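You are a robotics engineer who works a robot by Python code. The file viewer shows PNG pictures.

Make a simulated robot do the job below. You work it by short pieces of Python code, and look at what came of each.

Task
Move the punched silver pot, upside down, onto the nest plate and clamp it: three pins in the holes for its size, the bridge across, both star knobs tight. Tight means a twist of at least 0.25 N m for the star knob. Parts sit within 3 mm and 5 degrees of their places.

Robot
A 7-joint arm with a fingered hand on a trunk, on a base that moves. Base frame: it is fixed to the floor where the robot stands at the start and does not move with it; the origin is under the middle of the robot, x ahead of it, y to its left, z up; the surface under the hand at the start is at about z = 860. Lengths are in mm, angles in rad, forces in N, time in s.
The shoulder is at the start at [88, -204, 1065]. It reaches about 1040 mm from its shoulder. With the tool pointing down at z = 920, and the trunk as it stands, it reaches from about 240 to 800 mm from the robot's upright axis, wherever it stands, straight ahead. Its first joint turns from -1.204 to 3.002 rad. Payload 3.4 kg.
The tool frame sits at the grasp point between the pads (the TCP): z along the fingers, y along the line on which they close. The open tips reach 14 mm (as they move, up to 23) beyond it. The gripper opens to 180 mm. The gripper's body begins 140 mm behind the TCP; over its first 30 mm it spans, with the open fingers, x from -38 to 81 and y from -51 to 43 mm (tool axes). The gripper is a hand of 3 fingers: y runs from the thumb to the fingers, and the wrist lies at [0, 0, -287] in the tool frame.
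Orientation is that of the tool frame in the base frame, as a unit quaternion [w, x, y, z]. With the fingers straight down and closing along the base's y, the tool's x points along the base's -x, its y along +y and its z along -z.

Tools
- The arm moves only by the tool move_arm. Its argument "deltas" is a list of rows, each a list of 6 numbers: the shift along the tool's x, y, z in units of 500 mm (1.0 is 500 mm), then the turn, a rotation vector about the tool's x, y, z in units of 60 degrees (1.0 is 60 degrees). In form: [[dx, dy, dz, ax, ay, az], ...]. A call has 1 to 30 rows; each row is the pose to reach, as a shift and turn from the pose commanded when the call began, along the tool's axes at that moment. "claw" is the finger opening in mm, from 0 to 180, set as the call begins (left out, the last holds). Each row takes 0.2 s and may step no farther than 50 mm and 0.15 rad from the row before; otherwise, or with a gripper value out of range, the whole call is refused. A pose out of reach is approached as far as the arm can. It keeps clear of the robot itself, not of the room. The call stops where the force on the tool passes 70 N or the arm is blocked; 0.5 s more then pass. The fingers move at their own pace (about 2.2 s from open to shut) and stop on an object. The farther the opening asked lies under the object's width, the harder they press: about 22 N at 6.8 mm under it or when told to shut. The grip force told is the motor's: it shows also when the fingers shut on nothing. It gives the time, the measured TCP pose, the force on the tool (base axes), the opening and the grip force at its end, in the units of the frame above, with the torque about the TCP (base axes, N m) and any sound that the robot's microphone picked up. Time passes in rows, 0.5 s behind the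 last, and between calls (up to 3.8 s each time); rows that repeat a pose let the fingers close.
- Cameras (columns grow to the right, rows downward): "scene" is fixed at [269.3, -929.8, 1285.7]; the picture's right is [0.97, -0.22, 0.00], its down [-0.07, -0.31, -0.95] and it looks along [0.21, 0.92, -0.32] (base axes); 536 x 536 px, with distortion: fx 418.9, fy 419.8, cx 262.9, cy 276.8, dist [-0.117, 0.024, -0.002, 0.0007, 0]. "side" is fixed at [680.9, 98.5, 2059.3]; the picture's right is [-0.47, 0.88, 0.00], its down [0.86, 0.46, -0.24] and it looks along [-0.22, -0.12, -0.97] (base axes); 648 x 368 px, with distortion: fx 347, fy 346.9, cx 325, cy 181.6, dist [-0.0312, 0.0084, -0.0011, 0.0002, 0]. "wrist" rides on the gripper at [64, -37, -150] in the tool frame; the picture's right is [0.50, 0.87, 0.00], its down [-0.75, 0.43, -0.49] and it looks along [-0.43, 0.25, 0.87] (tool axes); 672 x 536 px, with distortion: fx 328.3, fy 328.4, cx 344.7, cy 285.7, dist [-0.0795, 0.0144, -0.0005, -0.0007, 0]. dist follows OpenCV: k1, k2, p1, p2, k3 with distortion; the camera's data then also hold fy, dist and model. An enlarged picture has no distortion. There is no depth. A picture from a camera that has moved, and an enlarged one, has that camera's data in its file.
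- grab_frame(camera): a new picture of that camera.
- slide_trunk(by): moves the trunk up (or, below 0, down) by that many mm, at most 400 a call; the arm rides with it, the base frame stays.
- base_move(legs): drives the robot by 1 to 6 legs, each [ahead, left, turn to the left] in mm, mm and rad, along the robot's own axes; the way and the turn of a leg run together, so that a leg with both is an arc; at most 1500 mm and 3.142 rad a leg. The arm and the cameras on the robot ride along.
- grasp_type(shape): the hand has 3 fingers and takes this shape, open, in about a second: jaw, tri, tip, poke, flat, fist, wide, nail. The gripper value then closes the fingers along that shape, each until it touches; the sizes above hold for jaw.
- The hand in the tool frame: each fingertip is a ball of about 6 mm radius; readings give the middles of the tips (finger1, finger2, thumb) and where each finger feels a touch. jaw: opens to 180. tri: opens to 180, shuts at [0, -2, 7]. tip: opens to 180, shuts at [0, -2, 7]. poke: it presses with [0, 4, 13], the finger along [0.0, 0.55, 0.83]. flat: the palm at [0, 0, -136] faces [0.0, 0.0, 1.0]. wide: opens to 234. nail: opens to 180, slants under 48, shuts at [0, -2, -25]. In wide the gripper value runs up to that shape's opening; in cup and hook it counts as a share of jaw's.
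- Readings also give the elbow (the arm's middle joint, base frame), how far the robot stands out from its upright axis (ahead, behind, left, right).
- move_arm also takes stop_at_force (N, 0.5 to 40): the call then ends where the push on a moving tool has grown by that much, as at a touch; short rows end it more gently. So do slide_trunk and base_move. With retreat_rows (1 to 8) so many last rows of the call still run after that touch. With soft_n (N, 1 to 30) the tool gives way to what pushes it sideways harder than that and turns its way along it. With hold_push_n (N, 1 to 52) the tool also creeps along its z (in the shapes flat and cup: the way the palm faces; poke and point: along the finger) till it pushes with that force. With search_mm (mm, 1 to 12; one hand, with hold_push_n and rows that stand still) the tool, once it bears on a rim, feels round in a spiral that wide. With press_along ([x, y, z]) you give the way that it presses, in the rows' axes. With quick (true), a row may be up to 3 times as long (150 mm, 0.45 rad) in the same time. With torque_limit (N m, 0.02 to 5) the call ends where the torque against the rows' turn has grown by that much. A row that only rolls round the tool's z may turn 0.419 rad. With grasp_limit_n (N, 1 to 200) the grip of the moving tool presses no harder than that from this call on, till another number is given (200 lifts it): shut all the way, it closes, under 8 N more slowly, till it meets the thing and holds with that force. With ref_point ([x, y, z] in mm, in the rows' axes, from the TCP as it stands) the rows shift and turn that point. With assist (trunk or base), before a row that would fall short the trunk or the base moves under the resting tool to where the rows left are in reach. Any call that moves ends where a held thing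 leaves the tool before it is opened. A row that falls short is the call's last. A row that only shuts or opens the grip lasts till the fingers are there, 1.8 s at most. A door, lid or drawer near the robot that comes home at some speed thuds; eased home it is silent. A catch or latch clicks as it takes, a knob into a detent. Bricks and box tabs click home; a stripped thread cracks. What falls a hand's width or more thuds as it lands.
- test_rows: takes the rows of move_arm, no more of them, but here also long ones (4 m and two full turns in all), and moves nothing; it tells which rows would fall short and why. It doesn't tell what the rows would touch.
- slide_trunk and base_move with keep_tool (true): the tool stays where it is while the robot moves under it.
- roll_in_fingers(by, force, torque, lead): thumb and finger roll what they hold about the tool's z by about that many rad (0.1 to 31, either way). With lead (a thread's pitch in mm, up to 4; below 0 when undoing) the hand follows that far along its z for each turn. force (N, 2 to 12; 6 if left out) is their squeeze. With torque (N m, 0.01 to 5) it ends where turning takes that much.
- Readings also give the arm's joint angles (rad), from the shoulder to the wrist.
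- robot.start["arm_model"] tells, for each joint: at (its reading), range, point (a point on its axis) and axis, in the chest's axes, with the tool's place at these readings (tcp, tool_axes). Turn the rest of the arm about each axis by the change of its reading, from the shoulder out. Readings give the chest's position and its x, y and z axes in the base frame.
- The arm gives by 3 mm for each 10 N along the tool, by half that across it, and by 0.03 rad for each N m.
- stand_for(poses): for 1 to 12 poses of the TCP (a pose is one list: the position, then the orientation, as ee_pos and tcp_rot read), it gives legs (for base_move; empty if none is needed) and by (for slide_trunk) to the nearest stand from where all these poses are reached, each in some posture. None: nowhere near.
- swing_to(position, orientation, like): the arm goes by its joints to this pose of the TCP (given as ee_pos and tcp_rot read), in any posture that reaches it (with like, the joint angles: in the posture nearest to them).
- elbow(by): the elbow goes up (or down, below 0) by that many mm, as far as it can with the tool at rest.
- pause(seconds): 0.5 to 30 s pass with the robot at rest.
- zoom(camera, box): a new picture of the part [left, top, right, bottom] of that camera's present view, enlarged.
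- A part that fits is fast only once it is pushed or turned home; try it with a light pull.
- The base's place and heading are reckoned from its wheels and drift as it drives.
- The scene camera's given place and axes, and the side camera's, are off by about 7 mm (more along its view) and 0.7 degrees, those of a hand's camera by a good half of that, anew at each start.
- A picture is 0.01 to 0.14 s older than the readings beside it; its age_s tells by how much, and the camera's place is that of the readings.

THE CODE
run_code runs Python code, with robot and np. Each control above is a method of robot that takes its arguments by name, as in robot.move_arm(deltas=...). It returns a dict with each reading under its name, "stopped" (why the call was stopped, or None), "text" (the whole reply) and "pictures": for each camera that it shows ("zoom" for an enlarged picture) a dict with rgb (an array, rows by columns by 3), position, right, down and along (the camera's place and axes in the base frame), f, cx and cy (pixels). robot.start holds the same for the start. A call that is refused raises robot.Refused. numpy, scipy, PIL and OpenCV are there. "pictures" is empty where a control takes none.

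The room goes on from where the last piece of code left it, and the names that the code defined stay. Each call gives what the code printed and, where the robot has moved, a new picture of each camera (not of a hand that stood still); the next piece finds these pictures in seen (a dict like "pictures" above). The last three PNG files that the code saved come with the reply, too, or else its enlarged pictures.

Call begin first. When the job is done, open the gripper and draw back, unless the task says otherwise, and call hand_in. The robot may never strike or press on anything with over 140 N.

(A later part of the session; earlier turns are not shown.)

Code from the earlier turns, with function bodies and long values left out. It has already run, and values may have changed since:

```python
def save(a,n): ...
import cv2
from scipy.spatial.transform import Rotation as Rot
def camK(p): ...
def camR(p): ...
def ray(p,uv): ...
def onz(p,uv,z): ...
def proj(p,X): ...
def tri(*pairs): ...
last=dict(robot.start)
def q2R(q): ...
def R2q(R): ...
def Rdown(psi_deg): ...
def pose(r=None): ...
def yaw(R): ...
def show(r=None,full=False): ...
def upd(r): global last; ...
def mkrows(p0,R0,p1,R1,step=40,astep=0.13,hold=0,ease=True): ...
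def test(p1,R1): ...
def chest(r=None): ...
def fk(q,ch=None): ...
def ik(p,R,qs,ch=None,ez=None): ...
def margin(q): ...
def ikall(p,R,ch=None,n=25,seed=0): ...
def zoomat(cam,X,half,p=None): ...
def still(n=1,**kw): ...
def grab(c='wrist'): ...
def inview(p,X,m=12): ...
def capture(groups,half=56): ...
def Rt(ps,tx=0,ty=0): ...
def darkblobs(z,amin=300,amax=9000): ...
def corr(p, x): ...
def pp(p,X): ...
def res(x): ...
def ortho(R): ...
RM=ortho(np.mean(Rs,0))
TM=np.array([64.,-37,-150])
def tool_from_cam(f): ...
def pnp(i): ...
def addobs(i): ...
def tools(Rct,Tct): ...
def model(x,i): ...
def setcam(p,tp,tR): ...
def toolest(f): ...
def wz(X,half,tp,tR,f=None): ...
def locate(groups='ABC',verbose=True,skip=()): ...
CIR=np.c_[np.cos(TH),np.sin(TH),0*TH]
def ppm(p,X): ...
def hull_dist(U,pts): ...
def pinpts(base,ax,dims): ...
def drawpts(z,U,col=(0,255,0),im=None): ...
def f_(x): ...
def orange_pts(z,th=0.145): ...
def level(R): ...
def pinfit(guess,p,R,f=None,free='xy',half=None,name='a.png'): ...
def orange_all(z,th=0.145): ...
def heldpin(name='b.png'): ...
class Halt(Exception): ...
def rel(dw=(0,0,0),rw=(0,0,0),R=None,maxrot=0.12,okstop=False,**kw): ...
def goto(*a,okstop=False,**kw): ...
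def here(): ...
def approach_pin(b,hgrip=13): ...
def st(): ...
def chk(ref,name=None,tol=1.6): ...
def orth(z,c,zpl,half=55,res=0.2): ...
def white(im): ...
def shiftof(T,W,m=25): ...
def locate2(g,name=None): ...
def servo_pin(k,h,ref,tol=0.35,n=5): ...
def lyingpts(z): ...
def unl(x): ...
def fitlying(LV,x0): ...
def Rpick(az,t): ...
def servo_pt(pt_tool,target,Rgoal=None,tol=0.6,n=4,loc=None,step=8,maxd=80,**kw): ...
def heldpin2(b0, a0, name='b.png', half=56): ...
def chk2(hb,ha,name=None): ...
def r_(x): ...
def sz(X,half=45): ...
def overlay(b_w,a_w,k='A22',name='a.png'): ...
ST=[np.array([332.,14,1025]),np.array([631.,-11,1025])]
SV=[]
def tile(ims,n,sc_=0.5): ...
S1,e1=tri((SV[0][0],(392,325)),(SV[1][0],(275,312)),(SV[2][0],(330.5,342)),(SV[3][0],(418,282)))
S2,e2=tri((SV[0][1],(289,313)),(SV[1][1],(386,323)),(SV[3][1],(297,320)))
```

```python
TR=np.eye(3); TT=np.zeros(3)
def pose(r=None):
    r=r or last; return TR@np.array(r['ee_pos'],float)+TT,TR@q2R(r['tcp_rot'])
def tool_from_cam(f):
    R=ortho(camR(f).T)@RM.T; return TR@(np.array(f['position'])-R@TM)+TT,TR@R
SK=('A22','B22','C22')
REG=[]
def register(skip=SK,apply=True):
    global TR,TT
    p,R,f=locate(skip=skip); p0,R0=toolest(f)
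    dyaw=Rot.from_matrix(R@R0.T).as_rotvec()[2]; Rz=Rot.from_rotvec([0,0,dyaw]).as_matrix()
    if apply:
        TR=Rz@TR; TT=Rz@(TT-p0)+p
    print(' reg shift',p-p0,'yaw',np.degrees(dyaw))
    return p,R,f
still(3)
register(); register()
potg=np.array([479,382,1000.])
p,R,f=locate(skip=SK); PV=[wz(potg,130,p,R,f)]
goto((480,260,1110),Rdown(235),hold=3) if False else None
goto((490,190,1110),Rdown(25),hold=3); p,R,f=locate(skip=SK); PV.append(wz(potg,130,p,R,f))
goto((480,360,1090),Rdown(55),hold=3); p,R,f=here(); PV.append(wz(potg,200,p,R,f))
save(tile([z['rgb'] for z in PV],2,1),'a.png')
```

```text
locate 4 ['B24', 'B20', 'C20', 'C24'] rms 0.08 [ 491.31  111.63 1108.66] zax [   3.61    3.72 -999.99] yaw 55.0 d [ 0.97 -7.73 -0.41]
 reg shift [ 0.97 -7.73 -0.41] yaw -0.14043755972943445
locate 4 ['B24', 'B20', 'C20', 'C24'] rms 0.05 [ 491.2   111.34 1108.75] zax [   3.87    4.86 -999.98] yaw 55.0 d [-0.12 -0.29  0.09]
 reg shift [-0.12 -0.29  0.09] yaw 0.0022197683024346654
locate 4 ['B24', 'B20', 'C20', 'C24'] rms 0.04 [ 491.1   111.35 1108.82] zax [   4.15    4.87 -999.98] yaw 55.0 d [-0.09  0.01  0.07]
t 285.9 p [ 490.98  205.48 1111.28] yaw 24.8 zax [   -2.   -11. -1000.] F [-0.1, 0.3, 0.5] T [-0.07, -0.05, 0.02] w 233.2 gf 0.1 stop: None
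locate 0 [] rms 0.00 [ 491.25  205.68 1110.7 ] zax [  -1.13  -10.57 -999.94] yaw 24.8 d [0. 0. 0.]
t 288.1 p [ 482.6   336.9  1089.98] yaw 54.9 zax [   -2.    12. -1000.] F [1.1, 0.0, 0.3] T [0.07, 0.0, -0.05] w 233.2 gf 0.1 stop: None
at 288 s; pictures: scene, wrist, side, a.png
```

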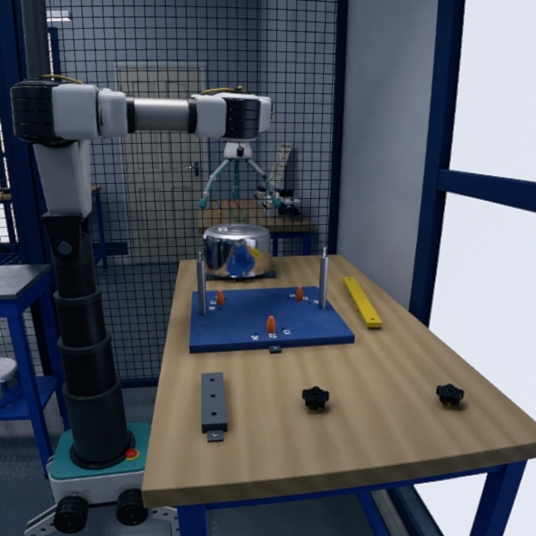

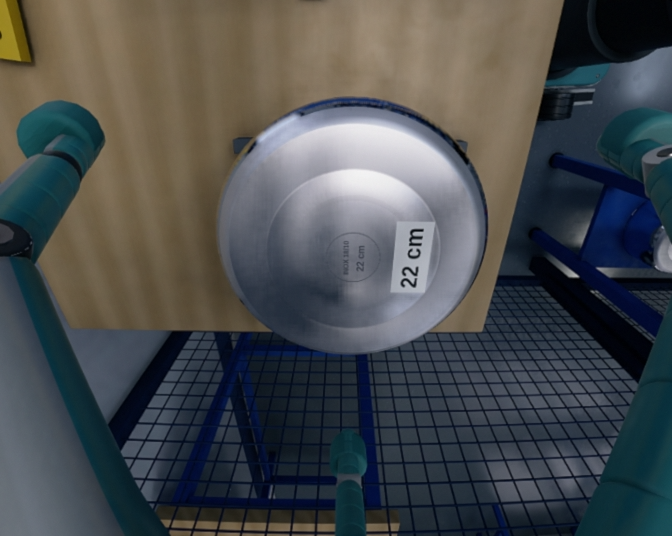

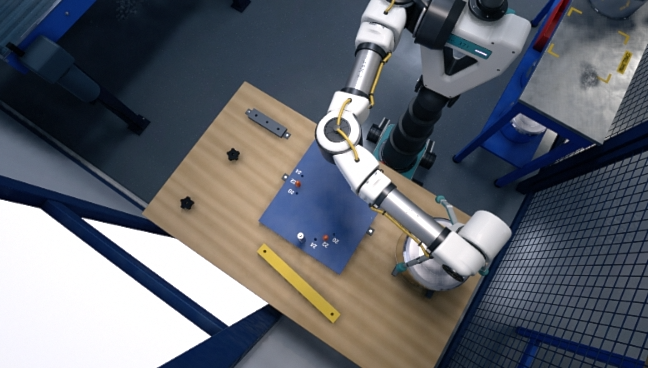

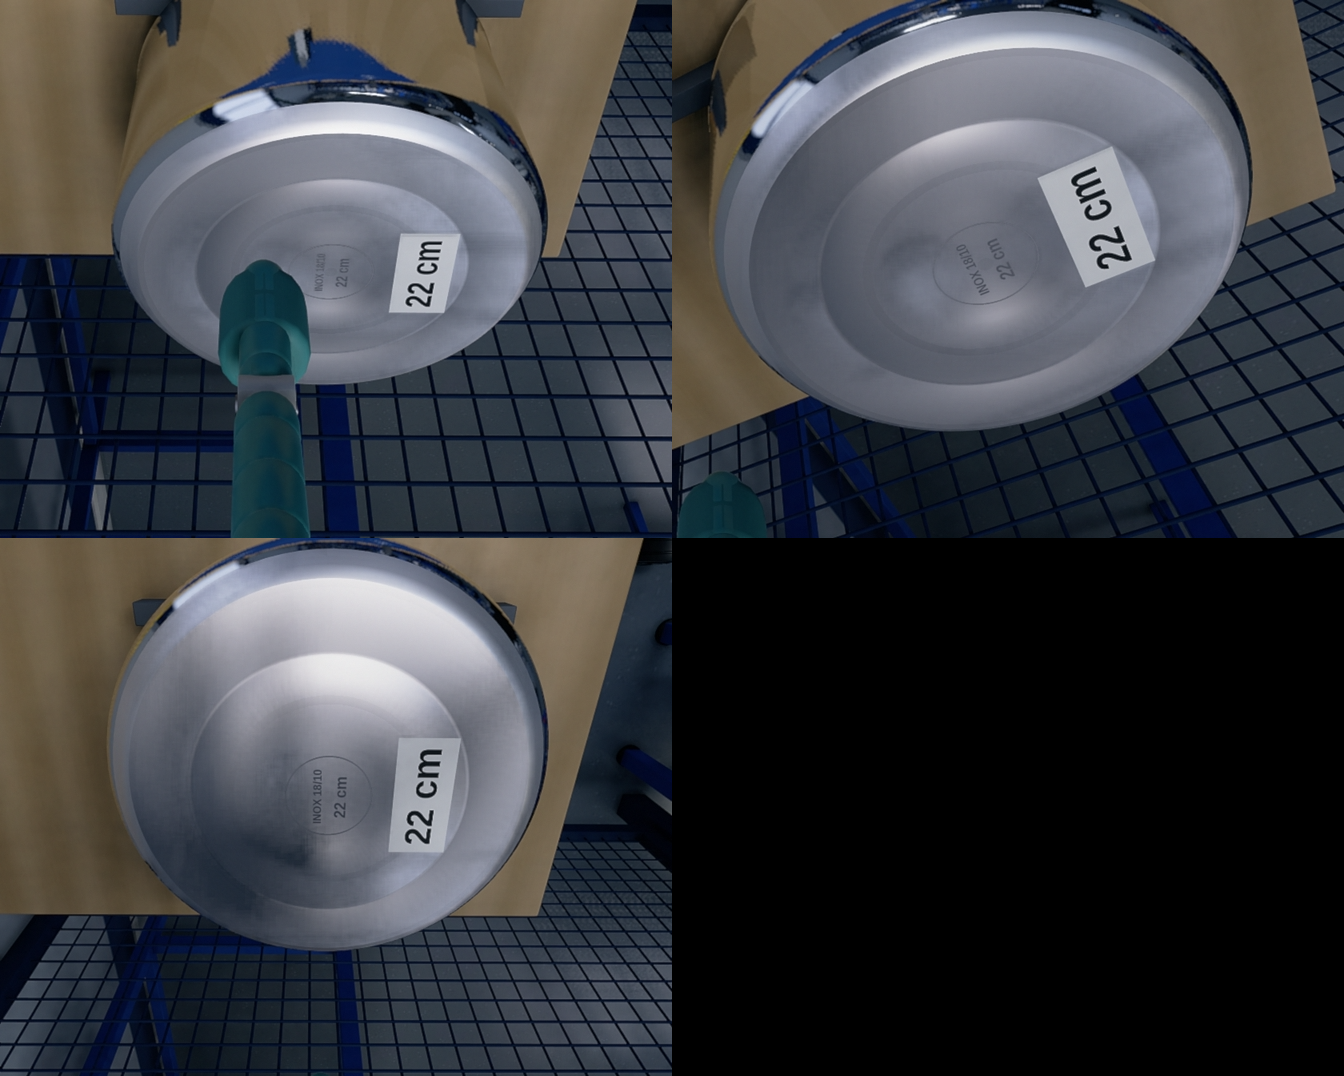

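```python
for i in range(10):
    upd(robot.pause(seconds=0.5)); print(last['clock'],last['ee_pos'],last['tcp_rot'],last['chest position'],last['chest axes'][2],last['robot x, y, heading'],last['joint angles'])
```

```text
288.6 [479.6, 358.0, 1087.2] [0.0, -0.462, 0.887, 0.001] [15.4, 168.1, 1345.7] [0.0078, 0.0036, 1.0] [10.5, 159.8, -0.003] [1.543, -0.028, -1.435, 1.281, -1.641, 1.684, 1.909]
289.1 [480.6, 352.2, 1088.3] [0.001, -0.461, 0.887, 0.005] [14.6, 155.9, 1346.5] [0.0078, -0.004, 1.0] [10.3, 160.8, 0.001] [1.541, -0.035, -1.436, 1.272, -1.641, 1.684, 1.908]
289.6 [480.4, 352.2, 1088.9] [0.0, -0.462, 0.887, 0.005] [15.8, 160.7, 1344.8] [0.0079, -0.0004, 1.0] [10.3, 160.5, 0.001] [1.543, -0.028, -1.435, 1.279, -1.641, 1.684, 1.909]
290.1 [480.0, 354.2, 1088.4] [0.001, -0.463, 0.887, 0.004] [15.8, 160.9, 1344.8] [0.0078, -0.0009, 1.0] [9.9, 160.5, -0.003] [1.543, -0.033, -1.435, 1.274, -1.641, 1.684, 1.908]
290.6 [479.9, 350.8, 1090.1] [0.002, -0.462, 0.887, 0.005] [14.8, 158.5, 1343.7] [0.0078, -0.0018, 1.0] [12.9, 161.9, -0.005] [1.543, -0.028, -1.435, 1.279, -1.641, 1.684, 1.908]
291.1 [479.1, 353.7, 1089.3] [0.002, -0.462, 0.887, 0.005] [15.0, 159.9, 1345.2] [0.0078, -0.0011, 1.0] [12.9, 162.4, -0.005] [1.543, -0.03, -1.435, 1.278, -1.641, 1.684, 1.908]
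291.6 [479.2, 353.3, 1089.5] [0.001, -0.462, 0.887, 0.004] [15.0, 159.9, 1345.2] [0.0078, -0.001, 1.0] [12.9, 162.3, -0.005] [1.543, -0.028, -1.435, 1.279, -1.641, 1.684, 1.908]
292.1 [478.9, 352.9, 1088.4] [0.002, -0.462, 0.887, 0.005] [15.0, 159.8, 1345.2] [0.0078, -0.001, 1.0] [12.9, 162.2, -0.005] [1.543, -0.028, -1.435, 1.279, -1.641, 1.684, 1.908]
292.6 [478.9, 352.8, 1088.4] [0.001, -0.462, 0.887, 0.006] [15.0, 159.7, 1345.2] [0.0078, -0.0011, 1.0] [12.9, 162.2, -0.005] [1.543, -0.028, -1.435, 1.279, -1.641, 1.684, 1.908]
293.2 [478.9, 352.8, 1088.4] [0.001, -0.462, 0.887, 0.006] [15.0, 159.6, 1345.2] [0.0078, -0.0012, 1.0] [12.9, 162.2, -0.005] [1.543, -0.028, -1.435, 1.279, -1.641, 1.684, 1.908]
at 293 s; pictures: scene, wrist, side
```

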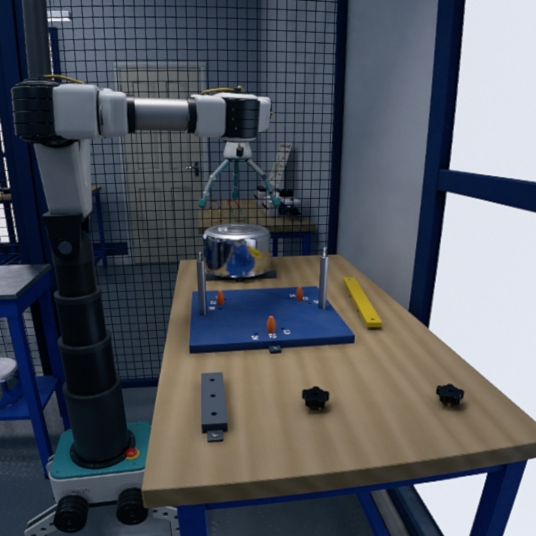

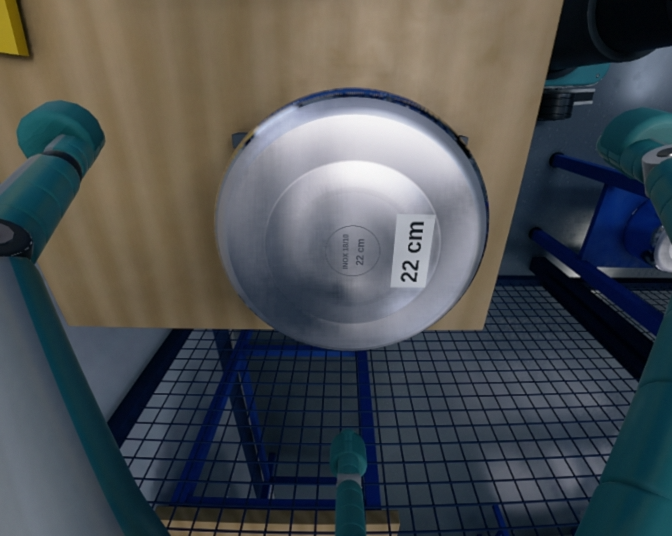

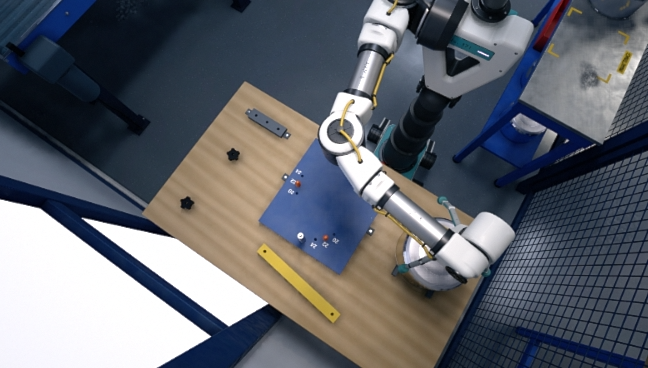

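```python
def mkrows(p0,R0,p1,R1,step=40,astep=0.13,hold=0,ease=True):
    d=R0.T@(np.array(p1,float)-p0); rv=Rot.from_matrix(R0.T@R1).as_rotvec()
    n0=max(np.linalg.norm(d)/step,np.linalg.norm(rv)/astep)
    if ease and step>=9 and n0>1.5:
        n=int(np.ceil(n0*1.58)); fr=[0.5-0.5*np.cos(np.pi*(i+1)/n) for i in range(n)]
        if n+hold>30:
            n=int(np.ceil(n0))+4; w=np.minimum(np.minimum(np.arange(1,n+1),np.arange(n,0,-1))/5,1); fr=list(np.cumsum(w)/w.sum())
    else:
        n=int(max(1,np.ceil(n0))); fr=[(i+1)/n for i in range(n)]
    rows=[[*(d*f/500),*(rv*f/np.radians(60))] for f in fr]
    rows+= [rows[-1]]*hold
    return [[float(x) for x in r] for r in rows]
def settle(maxn=8):
    prev=np.array(last['chest position'])
    for i in range(maxn):
        upd(robot.pause(seconds=0.6)); c=np.array(last['chest position'])
        if np.linalg.norm(c-prev)<0.5 and i>0: break
        prev=c
    return i
goto((490,90,1110),Rdown(55),step=25); print(settle())
register(); register()
p,R,f=locate(skip=SK); PV=[wz(potg,130,p,R,f)]
goto((480,380,1075),Rdown(55),step=25); print(settle()); p,R,f=here(); print(p); PV.append(wz(potg,60,p,R,f))
save(tile([z['rgb'] for z in PV],2,1),'a.png')
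```

```text
t 296.9 p [ 489.1    91.28 1113.08] yaw 54.9 zax [    5.    -2. -1000.] F [0.1, -0.4, 0.1] T [0.02, 0.03, -0.04] w 233.2 gf 0.0 stop: None
1
locate 0 [] rms 0.00 [ 489.94   92.05 1113.  ] zax [   5.91   -2.21 -999.98] yaw 54.9 d [0. 0. 0.]
 reg shift [0. 0. 0.] yaw 0.0
locate 0 [] rms 0.00 [ 489.94   92.05 1113.  ] zax [   5.91   -2.21 -999.98] yaw 54.9 d [0. 0. 0.]
 reg shift [0. 0. 0.] yaw 0.0
locate 0 [] rms 0.00 [ 489.94   92.05 1113.  ] zax [   5.91   -2.21 -999.98] yaw 54.9 d [0. 0. 0.]
t 302.8 p [ 479.7   380.4  1073.18] yaw 54.9 zax [    0.    -4. -1000.] F [0.2, -0.5, 0.2] T [0.01, 0.01, -0.01] w 233.2 gf 0.1 stop: None
1
[ 480.99  380.33 1073.49]
at 304 s; pictures: scene, wrist, side, a.png
```

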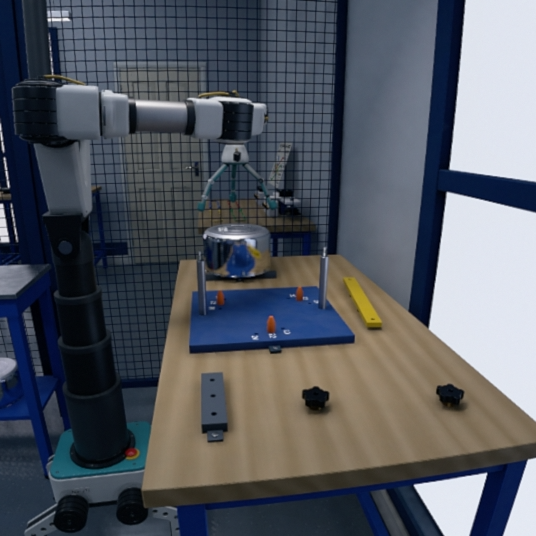

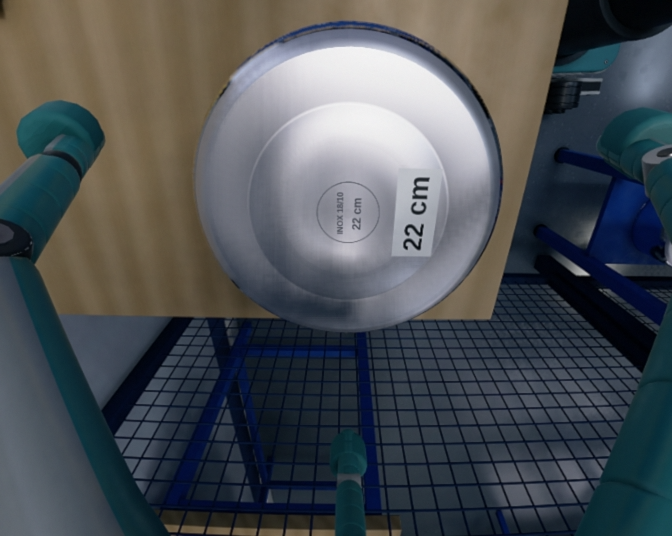

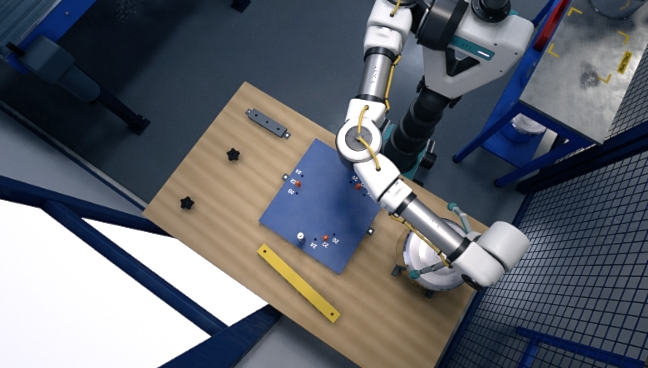

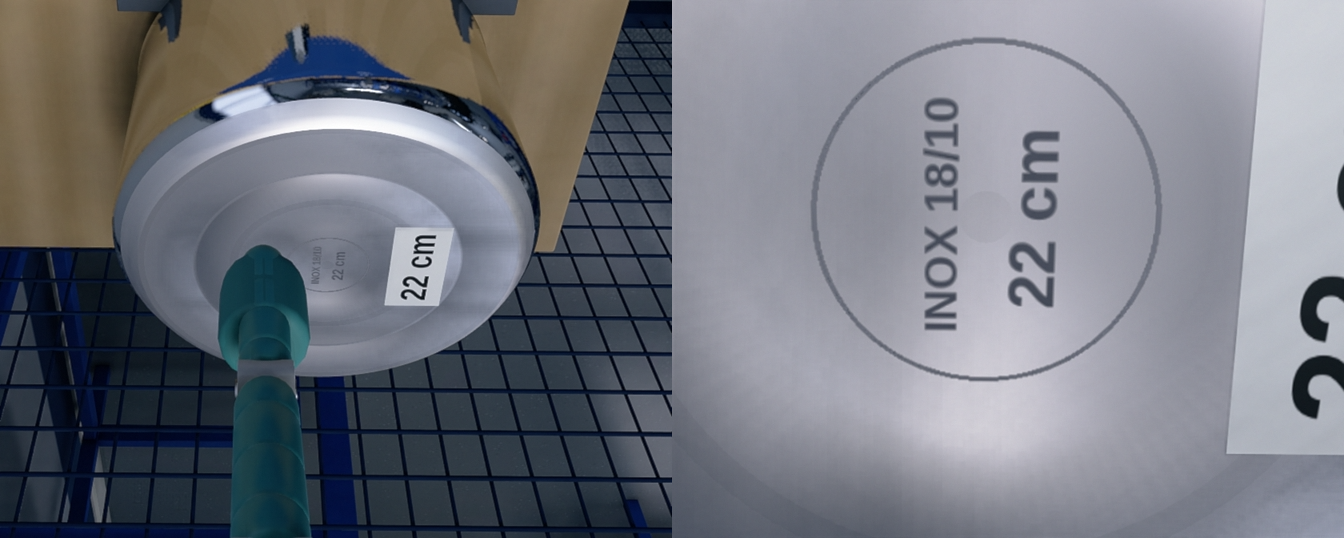

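```python
c_old,e_=tri((PV[0],(326,265)),(PV[1],(313,216.5))); c_read=TR.T@(c_old-TT); print(c_old,e_,c_read)
TR=np.eye(3); TT=np.zeros(3)
goto((485,30,1110),Rdown(55),step=25); settle()
register(); register()
goto((485,60,1100),Rdown(175),step=25,astep=0.12); settle(); register(apply=False)
goto((485,100,1110),Rdown(55),step=25,astep=0.12); settle(); p,R,f=register(apply=False)
POT=TR@c_read+TT; print('pot',POT,TT)
```

```text
[ 481.28  372.11 1008.84] [0.2, 0.2] [ 479.79  380.11 1009.16]
t 309.1 p [ 487.7   29.3 1111.7] yaw 55.3 zax [   -3.     1. -1000.] F [0.6, -1.7, -0.2] T [0.02, 0.03, 0.0] w 233.2 gf 0.1 stop: None
locate 6 ['A20', 'A24', 'B24', 'B20', 'C20', 'C24'] rms 0.08 [ 488.02   31.43 1110.52] zax [  -7.68    4.9  -999.96] yaw 55.2 d [ 0.56  1.97 -0.63]
 reg shift [ 0.56  1.97 -0.63] yaw 0.1300941352272303
locate 6 ['A20', 'A24', 'B24', 'B20', 'C20', 'C24'] rms 0.08 [ 487.64   31.36 1110.6 ] zax [  -6.1     5.13 -999.97] yaw 55.2 d [-0.38 -0.07  0.07]
 reg shift [-0.38 -0.07  0.07] yaw 0.004893875808792834
t 316.2 p [ 483.92   59.88 1097.94] yaw 175.3 zax [    0.     2. -1000.] F [-0.2, 0.0, -0.3] T [0.0, 0.01, -0.03] w 233.2 gf 0.1 stop: None
locate 6 ['A24', 'A20', 'B20', 'B24', 'C20', 'C24'] rms 0.07 [ 482.8    61.5  1099.62] zax [    1.76     1.78 -1000.  ] yaw 175.2 d [-1.08  1.58  1.24]
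 reg shift [-1.08  1.58  1.24] yaw -0.049863867408191216
t 323.3 p [ 483.92  100.98 1110.54] yaw 54.8 zax [    1.    -2. -1000.] F [-0.1, 0.5, 0.2] T [-0.03, 0.03, 0.02] w 233.2 gf 0.1 stop: None
locate 4 ['B24', 'B20', 'C20', 'C24'] rms 0.07 [ 485.75  102.63 1111.03] zax [    1.87     1.13 -1000.  ] yaw 54.6 d [0.84 0.52 0.97]
 reg shift [0.84 0.52 0.97] yaw -0.12389731626640034
pot [ 479.15  381.98 1008.6 ] [ 0.25  0.74 -0.56]
at 325 s; pictures: scene, wrist, side, 828_zoom.png, 833_zoom.png, 834_zoom.png
```

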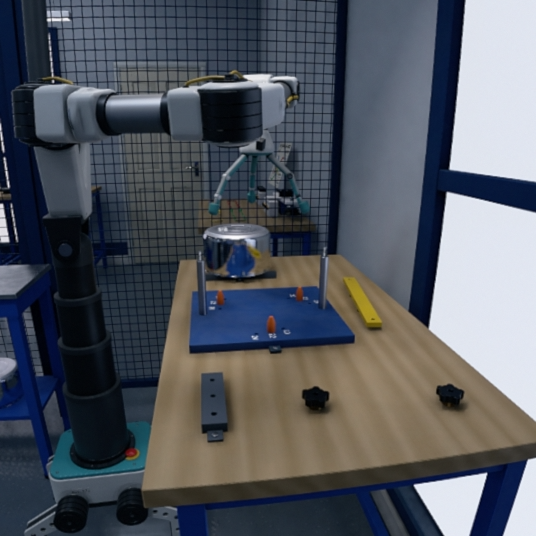

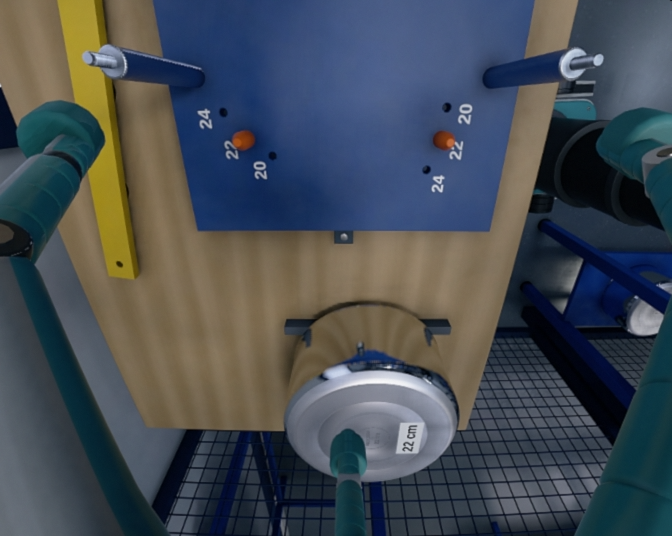

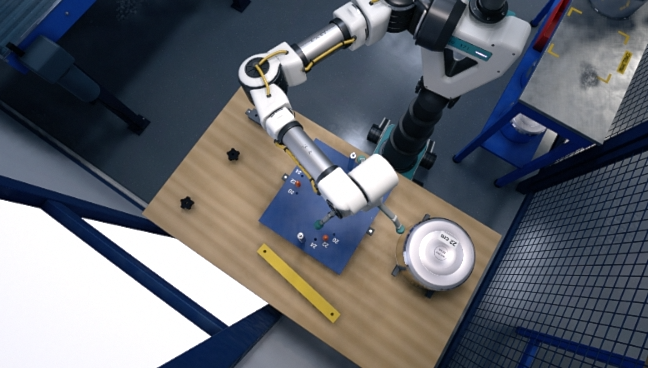

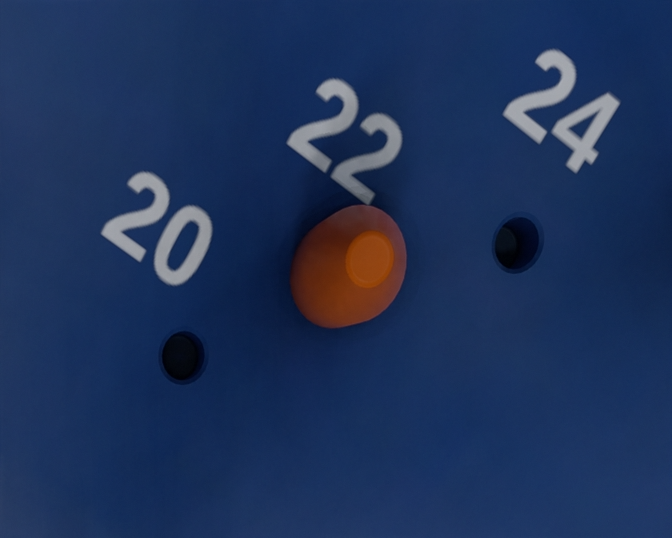

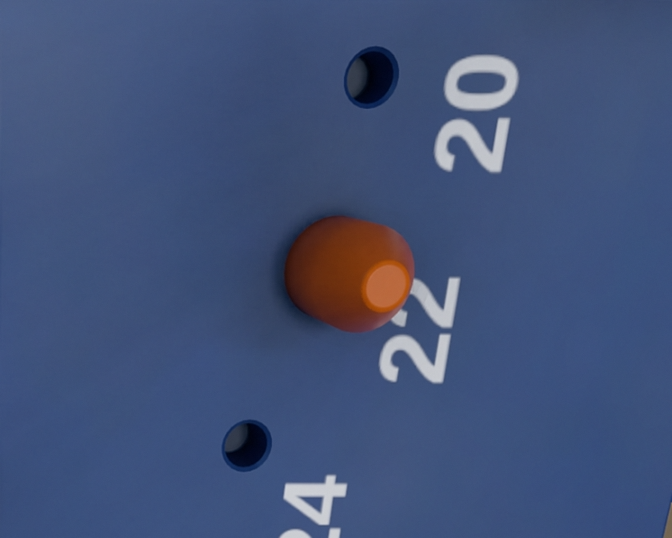

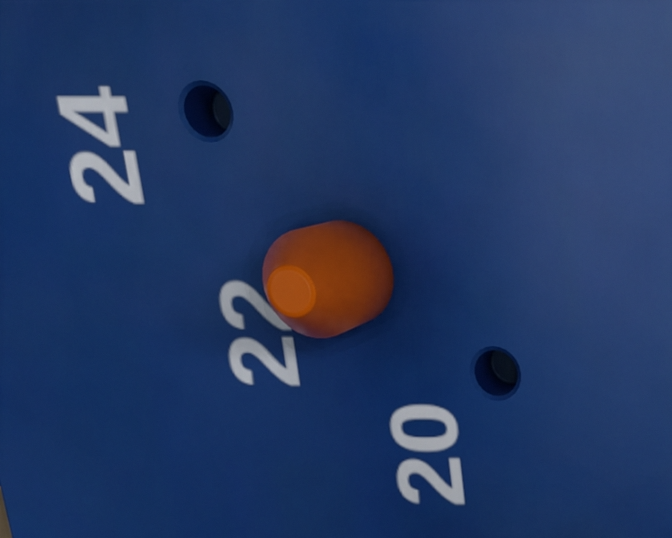

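```python
def stamp(p,R,guess,name=None,rad=None):
    f=grab(); fc=setcam(f,p,R); d=camR(fc)[2]@(np.array(guess)-fc['position'])
    z=wz(guess,max(56,328*36/d),p,R,f); g=cv2.GaussianBlur(z['rgb'].astype(np.float32).mean(2),(0,0),1.2)
    ridge=cv2.GaussianBlur(g,(0,0),6)-g
    def score(x,r):
        U=ppm(z,CIR*r+x).astype(np.float32); return -float(np.mean(np.clip(cv2.remap(ridge,U[None,:,0],U[None,:,1],cv2.INTER_LINEAR),0,30)))
    best=min(((score(np.array(guess)+[dx,dy,0],r),dx,dy,r) for dx in np.arange(-6,6.1,.5) for dy in np.arange(-6,6.1,.5) for r in np.arange(20,22.1,.25)))
    from scipy.optimize import minimize
    m=minimize(lambda x:score(np.array(guess)+[x[0],x[1],0],x[2]),best[1:],method='Nelder-Mead',options={'initial_simplex':np.array(best[1:])+np.r_[np.zeros((1,3)),np.eye(3)*0.2]})
    c=np.array(guess)+[*m.x[:2],0]; print('stamp',c,'r %.2f'%m.x[2],'score %.1f'%m.fun)
    if name: save(drawpts(z,ppm(z,CIR*m.x[2]+c)),name)
    return c,m.x[2]
goto((*POT[:2],1060),Rdown(55),step=25); settle()
p,R,f=here(); c,r0=stamp(p,R,POT,'a.png')
goto((*c[:2],1015),Rdown(55),step=12); settle()
p,R,f=here(); c,r1=stamp(p,R,c,'b.png'); print(p,R[:,2])
```

```text
t 328.7 p [ 479.25  383.37 1058.54] yaw 54.8 zax [   -2.    -1. -1000.] F [0.7, -0.1, 0.5] T [0.0, 0.0, 0.0] w 233.2 gf 0.0 stop: None
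stamp [ 477.78  381.62 1008.6 ] r 20.49 score -22.2
t 331.6 p [ 479.46  380.27 1014.44] yaw 55.2 zax [    1.    -2. -1000.] F [-0.2, -0.1, -0.6] T [-0.02, 0.02, 0.03] w 233.2 gf 0.0 stop: None
stamp [ 478.61  382.36 1008.6 ] r 20.56 score -11.3
[ 479.52  381.44 1015.07] [ 0. -0. -1.]
at 333 s; pictures: scene, wrist, side, a.png, b.png
```

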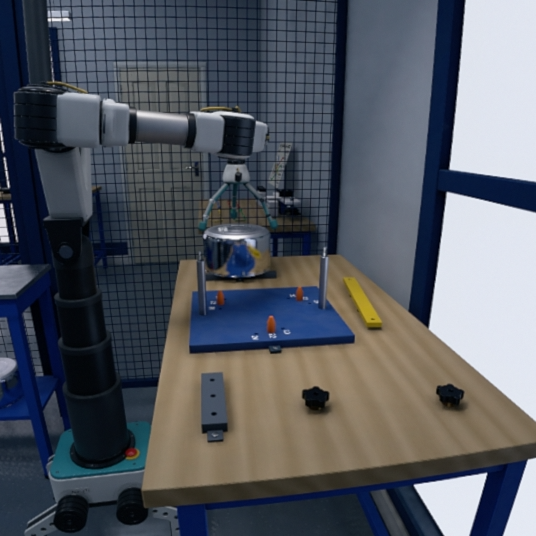

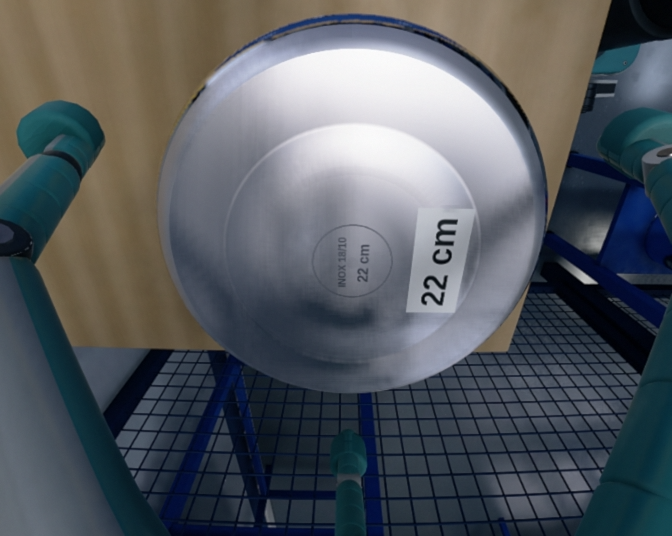

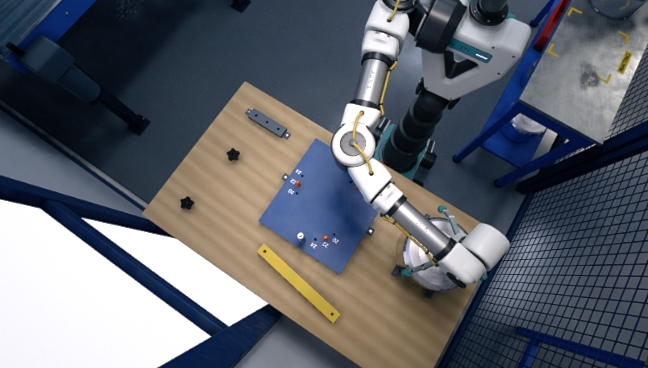

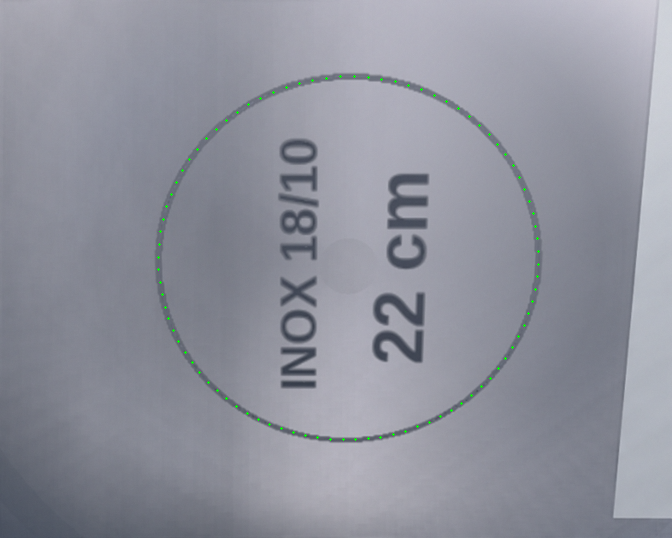

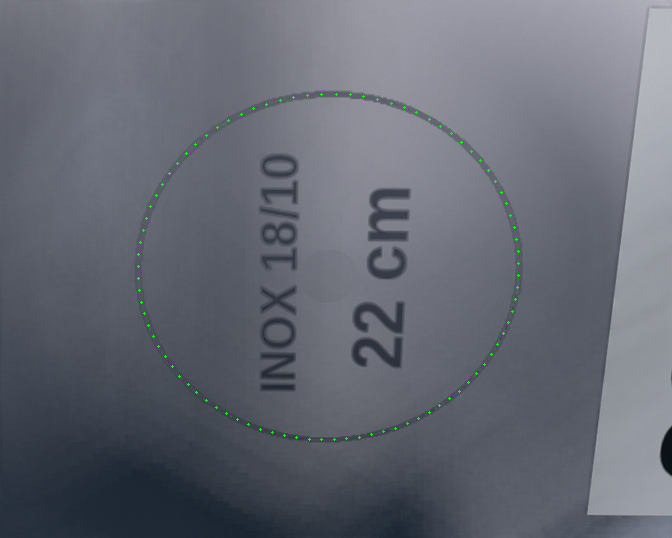

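```python
rel([c[0]-p[0],c[1]-p[1],-30],R=R,step=4,hold=1,stop_at_force=4); st()
p,R,f=here(); c,r1=stamp(p,R,c); print(p)
rel([c[0]-p[0],c[1]-p[1],966-p[2]],R=R,step=3,hold=2,stop_at_force=4,okstop=True); st()
p,R,f=here(); c,r1=stamp(p,R,c); print(p)
save(sz([479,382,990],55)['rgb'],'a.png')
```

```text
t 334.9 p [477.66 381.67 985.04] yaw 55.2 zax [    1.    -2. -1000.] F [-0.9, 0.7, -0.3] T [-0.01, -0.01, 0.0] w 233.2 gf 0.1 stop: None
233.2 0.1 [[107.0, 62.0, -10.3], [-106.6, 61.7, -10.1], [-0.2, -124.9, -10.2]] None
stamp [ 478.01  382.31 1008.6 ] r 20.61 score -6.0
[477.28 382.09 985.34]
t 336.9 p [478.06 380.97 965.94] yaw 55.2 zax [    1.    -2. -1000.] F [0.0, -0.7, -0.3] T [-0.01, 0.01, -0.01] w 233.2 gf 0.1 stop: None
233.2 0.1 [[107.0, 62.0, -10.3], [-106.6, 61.7, -10.1], [-0.2, -124.9, -10.2]] None
stamp [ 477.34  381.04 1008.6 ] r 20.08 score -5.6
[478.83 381.06 965.65]
at 337 s; pictures: scene, wrist, side, a.png
```

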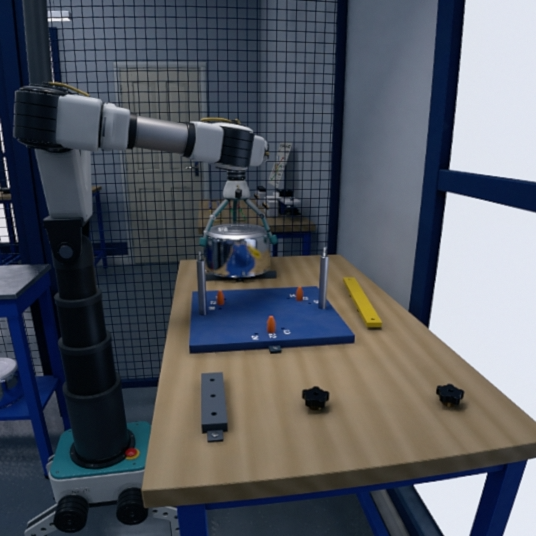

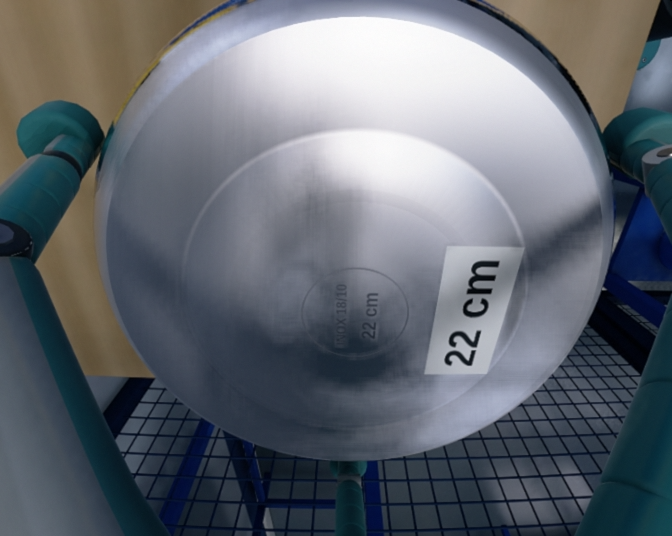

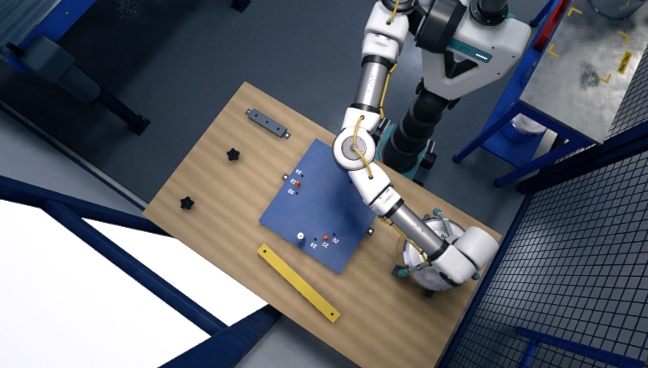

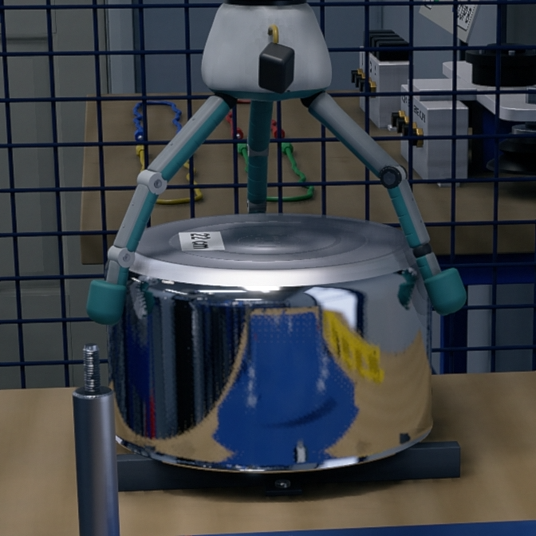

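```python
still(6,claw=0,grasp_limit_n=200); show(); st()
zA=grab()
rel([0,0,8],step=1.5,hold=4); print(last.get('mean force')); st()
zB=grab()
upd(robot.pause(seconds=3)); show(); st(); zC=grab()
save(tile([zA['rgb'],zC['rgb']],2,1),'b.png')
save(sz([479,382,970],55)['rgb'],'a.png')
```

```text
t 338.5 p [479.86 380.28 967.14] yaw 55.2 zax [    8.    -3. -1000.] F [2.3, -1.4, 3.1] T [-0.04, -0.13, 0.03] w 221.9 gf 22.0 stop: None
221.9 22.0 [[99.0, 57.8, -6.2], [-100.7, 58.6, -6.9], [-0.2, -115.0, -5.9]] [[95.0, 54.7, -22.8], [-96.3, 56.0, -21.2], [0.1, -107.6, -21.9]]
t 340.6 p [480.56 381.18 970.44] yaw 55.2 zax [    0.    -4. -1000.] F [-0.1, 0.4, -11.8] T [-0.01, -0.06, -0.04] w 221.9 gf 22.1 stop: None
[-0.26, -0.2, -10.82]
221.9 22.1 [[99.0, 57.8, -6.2], [-99.8, 58.0, -7.4], [0.0, -113.8, -6.6]] [[94.7, 54.8, -22.5], [-95.3, 56.2, -20.1], [0.6, -106.7, -20.6]]
t 343.6 p [480.56 381.18 970.34] yaw 55.2 zax [    0.    -4. -1000.] F [-0.6, -0.3, -11.1] T [0.02, -0.06, 0.0] w 221.9 gf 21.9 stop: None
221.9 21.9 [[98.7, 58.2, -5.6], [-99.8, 58.0, -7.4], [0.0, -113.8, -6.6]] [[95.1, 55.2, -22.5], [-95.1, 56.4, -19.8], [-0.2, -107.5, -20.0]]
at 344 s; pictures: scene, wrist, side, b.png, a.png
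```

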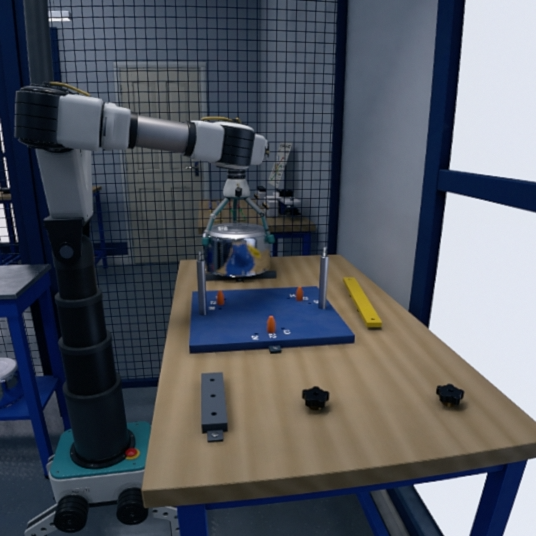

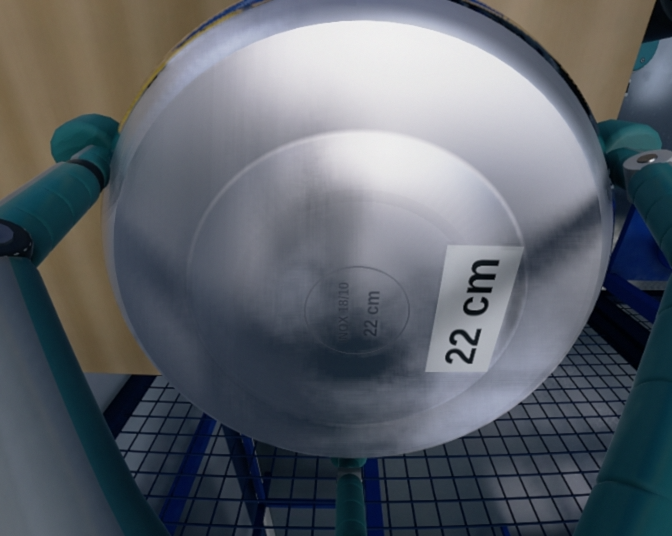

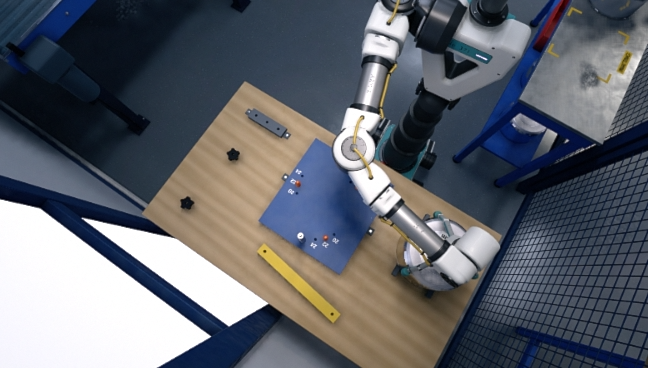

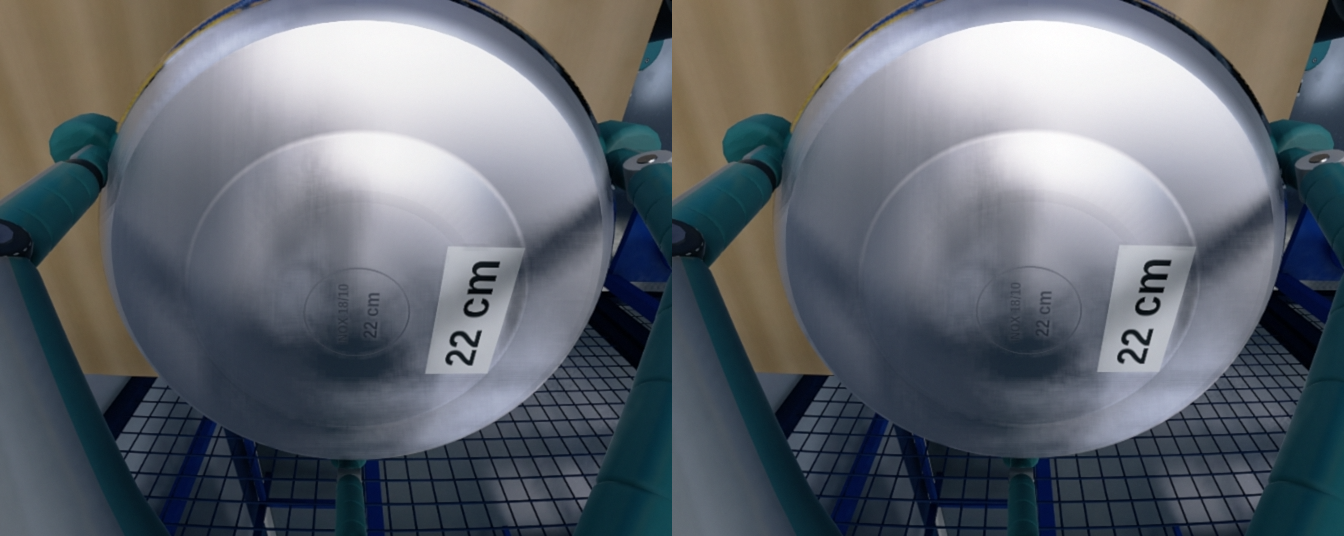

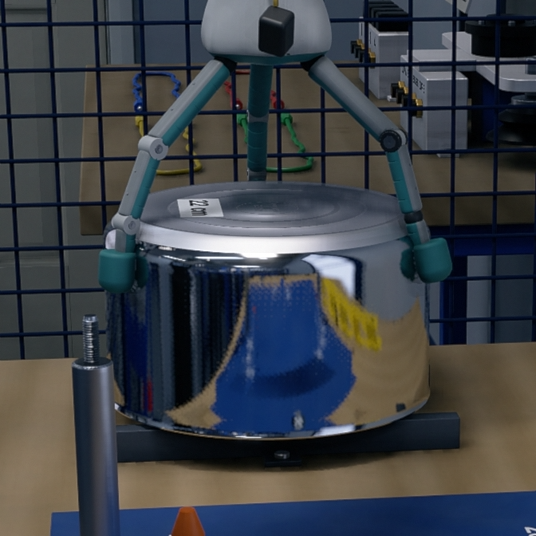

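```python
def labelshift():
    g=cv2.cvtColor(grab()['rgb'],cv2.COLOR_RGB2GRAY).astype(np.float32); T=cv2.cvtColor(zC['rgb'],cv2.COLOR_RGB2GRAY).astype(np.float32)[255:370,445:503]
    r=cv2.matchTemplate(g[225:400,415:533],T,cv2.TM_CCOEFF_NORMED); j,i=np.unravel_index(r.argmax(),r.shape)
    sub=lambda a,b,c:0.5*(a-c)/(a-2*b+c)
    s_=np.array([i-30+sub(*r[j,i-1:i+2]),j-30+sub(*r[j-1:j+2,i])]); print('label shift',s_,'q %.2f'%r.max(),'w',last['gripper_width'])
    if np.linalg.norm(s_)>6: raise Halt('pot slipping')
    return s_
rel([0,0,12],step=3,hold=3); labelshift()
rel([0,0,42],step=9,hold=3); labelshift(); st()
goto((480,300,1025),Rdown(55),step=12,hold=2); labelshift()
save(sz([479,300,980],70)['rgb'],'a.png')
```

```text
t 345.8 p [478.56 380.97 985.04] yaw 55.2 zax [    0.    -4. -1000.] F [0.4, -0.2, -10.4] T [-0.04, -0.01, 0.0] w 221.9 gf 21.7 stop: None
label shift [ 0.11 -0.1 ] q 1.00 w 221.9
t 348.6 p [ 477.96  383.07 1027.64] yaw 55.2 zax [    0.    -4. -1000.] F [0.0, -1.0, -10.9] T [0.0, -0.01, -0.01] w 221.9 gf 21.5 stop: None
label shift [ 0.08 -0.21] q 0.99 w 221.9
221.9 21.5 [[98.1, 58.3, -6.1], [-99.8, 58.0, -7.4], [0.0, -113.8, -6.6]] [[94.5, 54.6, -22.8], [-95.8, 56.3, -21.0], [-0.6, -107.4, -20.9]]
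t 351.8 p [ 480.45  298.48 1024.64] yaw 55.2 zax [    2.    -4. -1000.] F [0.4, -0.4, -10.3] T [-0.01, -0.03, -0.02] w 221.9 gf 22.1 stop: None
label shift [ 0.18 -1.23] q 0.98 w 221.9
at 352 s; pictures: scene, wrist, side, a.png
```

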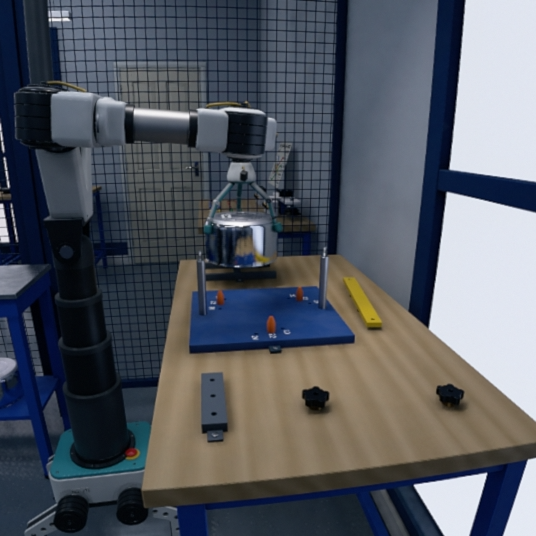

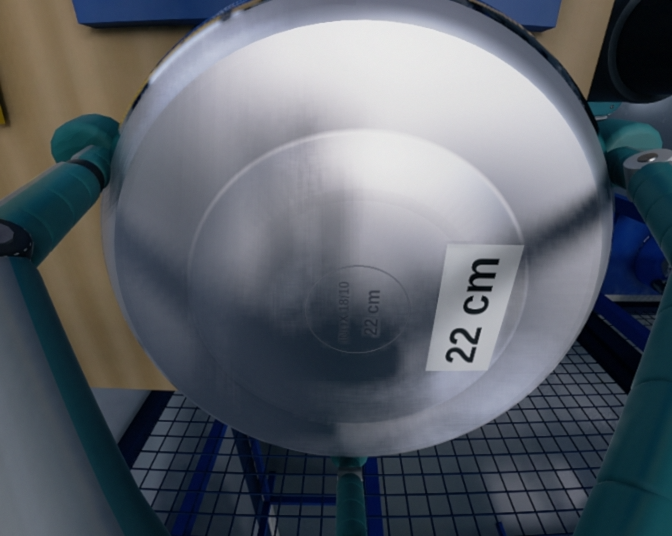

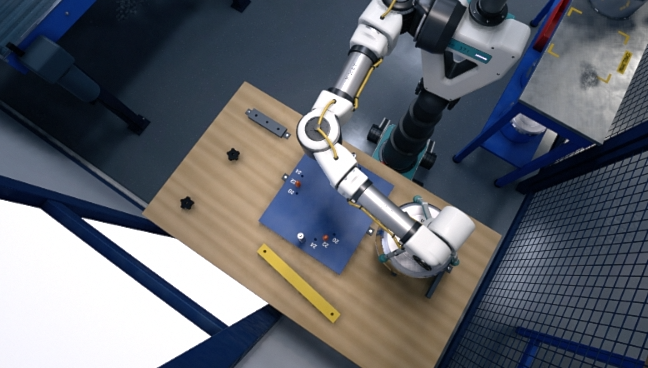

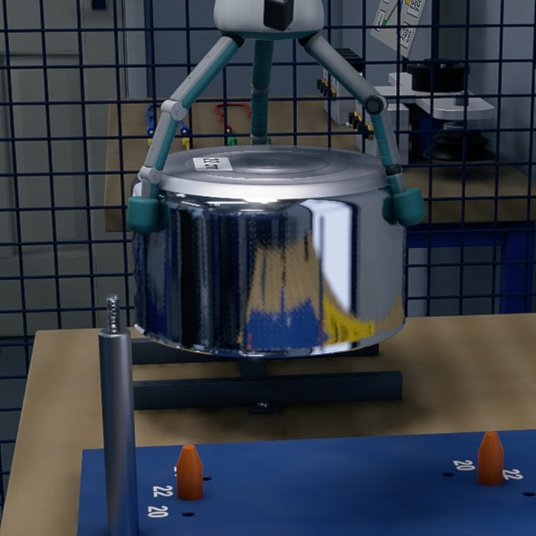

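```python
goto((487,170,1024),Rdown(55),step=14,hold=1); labelshift()
goto((486,70,1024),Rdown(55),step=12,hold=1); labelshift()
goto((481.5,2,1022),Rdown(55),step=10,hold=2); labelshift(); settle(); st()
save(sz([481,0,950],85)['rgb'],'a.png')
```

```text
t 356.4 p [ 487.86  169.69 1024.74] yaw 54.8 zax [    2.     1. -1000.] F [0.8, -0.2, -11.4] T [-0.01, 0.0, -0.01] w 221.9 gf 22.0 stop: None
label shift [ 0.13 -1.5 ] q 0.88 w 221.9
t 360.0 p [ 484.59   71.39 1023.14] yaw 55.3 zax [    1.     3. -1000.] F [-1.2, 0.2, -10.5] T [-0.01, -0.02, 0.01] w 221.9 gf 21.9 stop: None
label shift [-0.12 -1.73] q 0.87 w 221.9
t 363.2 p [ 481.26    0.78 1020.14] yaw 54.8 zax [    1.     7. -1000.] F [-0.1, 0.8, -12.5] T [0.01, -0.02, 0.04] w 221.9 gf 21.9 stop: None
label shift [-0.21 -1.83] q 0.88 w 221.9
221.9 21.3 [[98.9, 58.2, -5.9], [-99.8, 58.0, -7.4], [0.0, -113.8, -6.6]] [[95.0, 55.1, -21.8], [-96.0, 56.2, -19.8], [-0.1, -107.5, -19.8]]
at 364 s; pictures: scene, wrist, side, a.png
```

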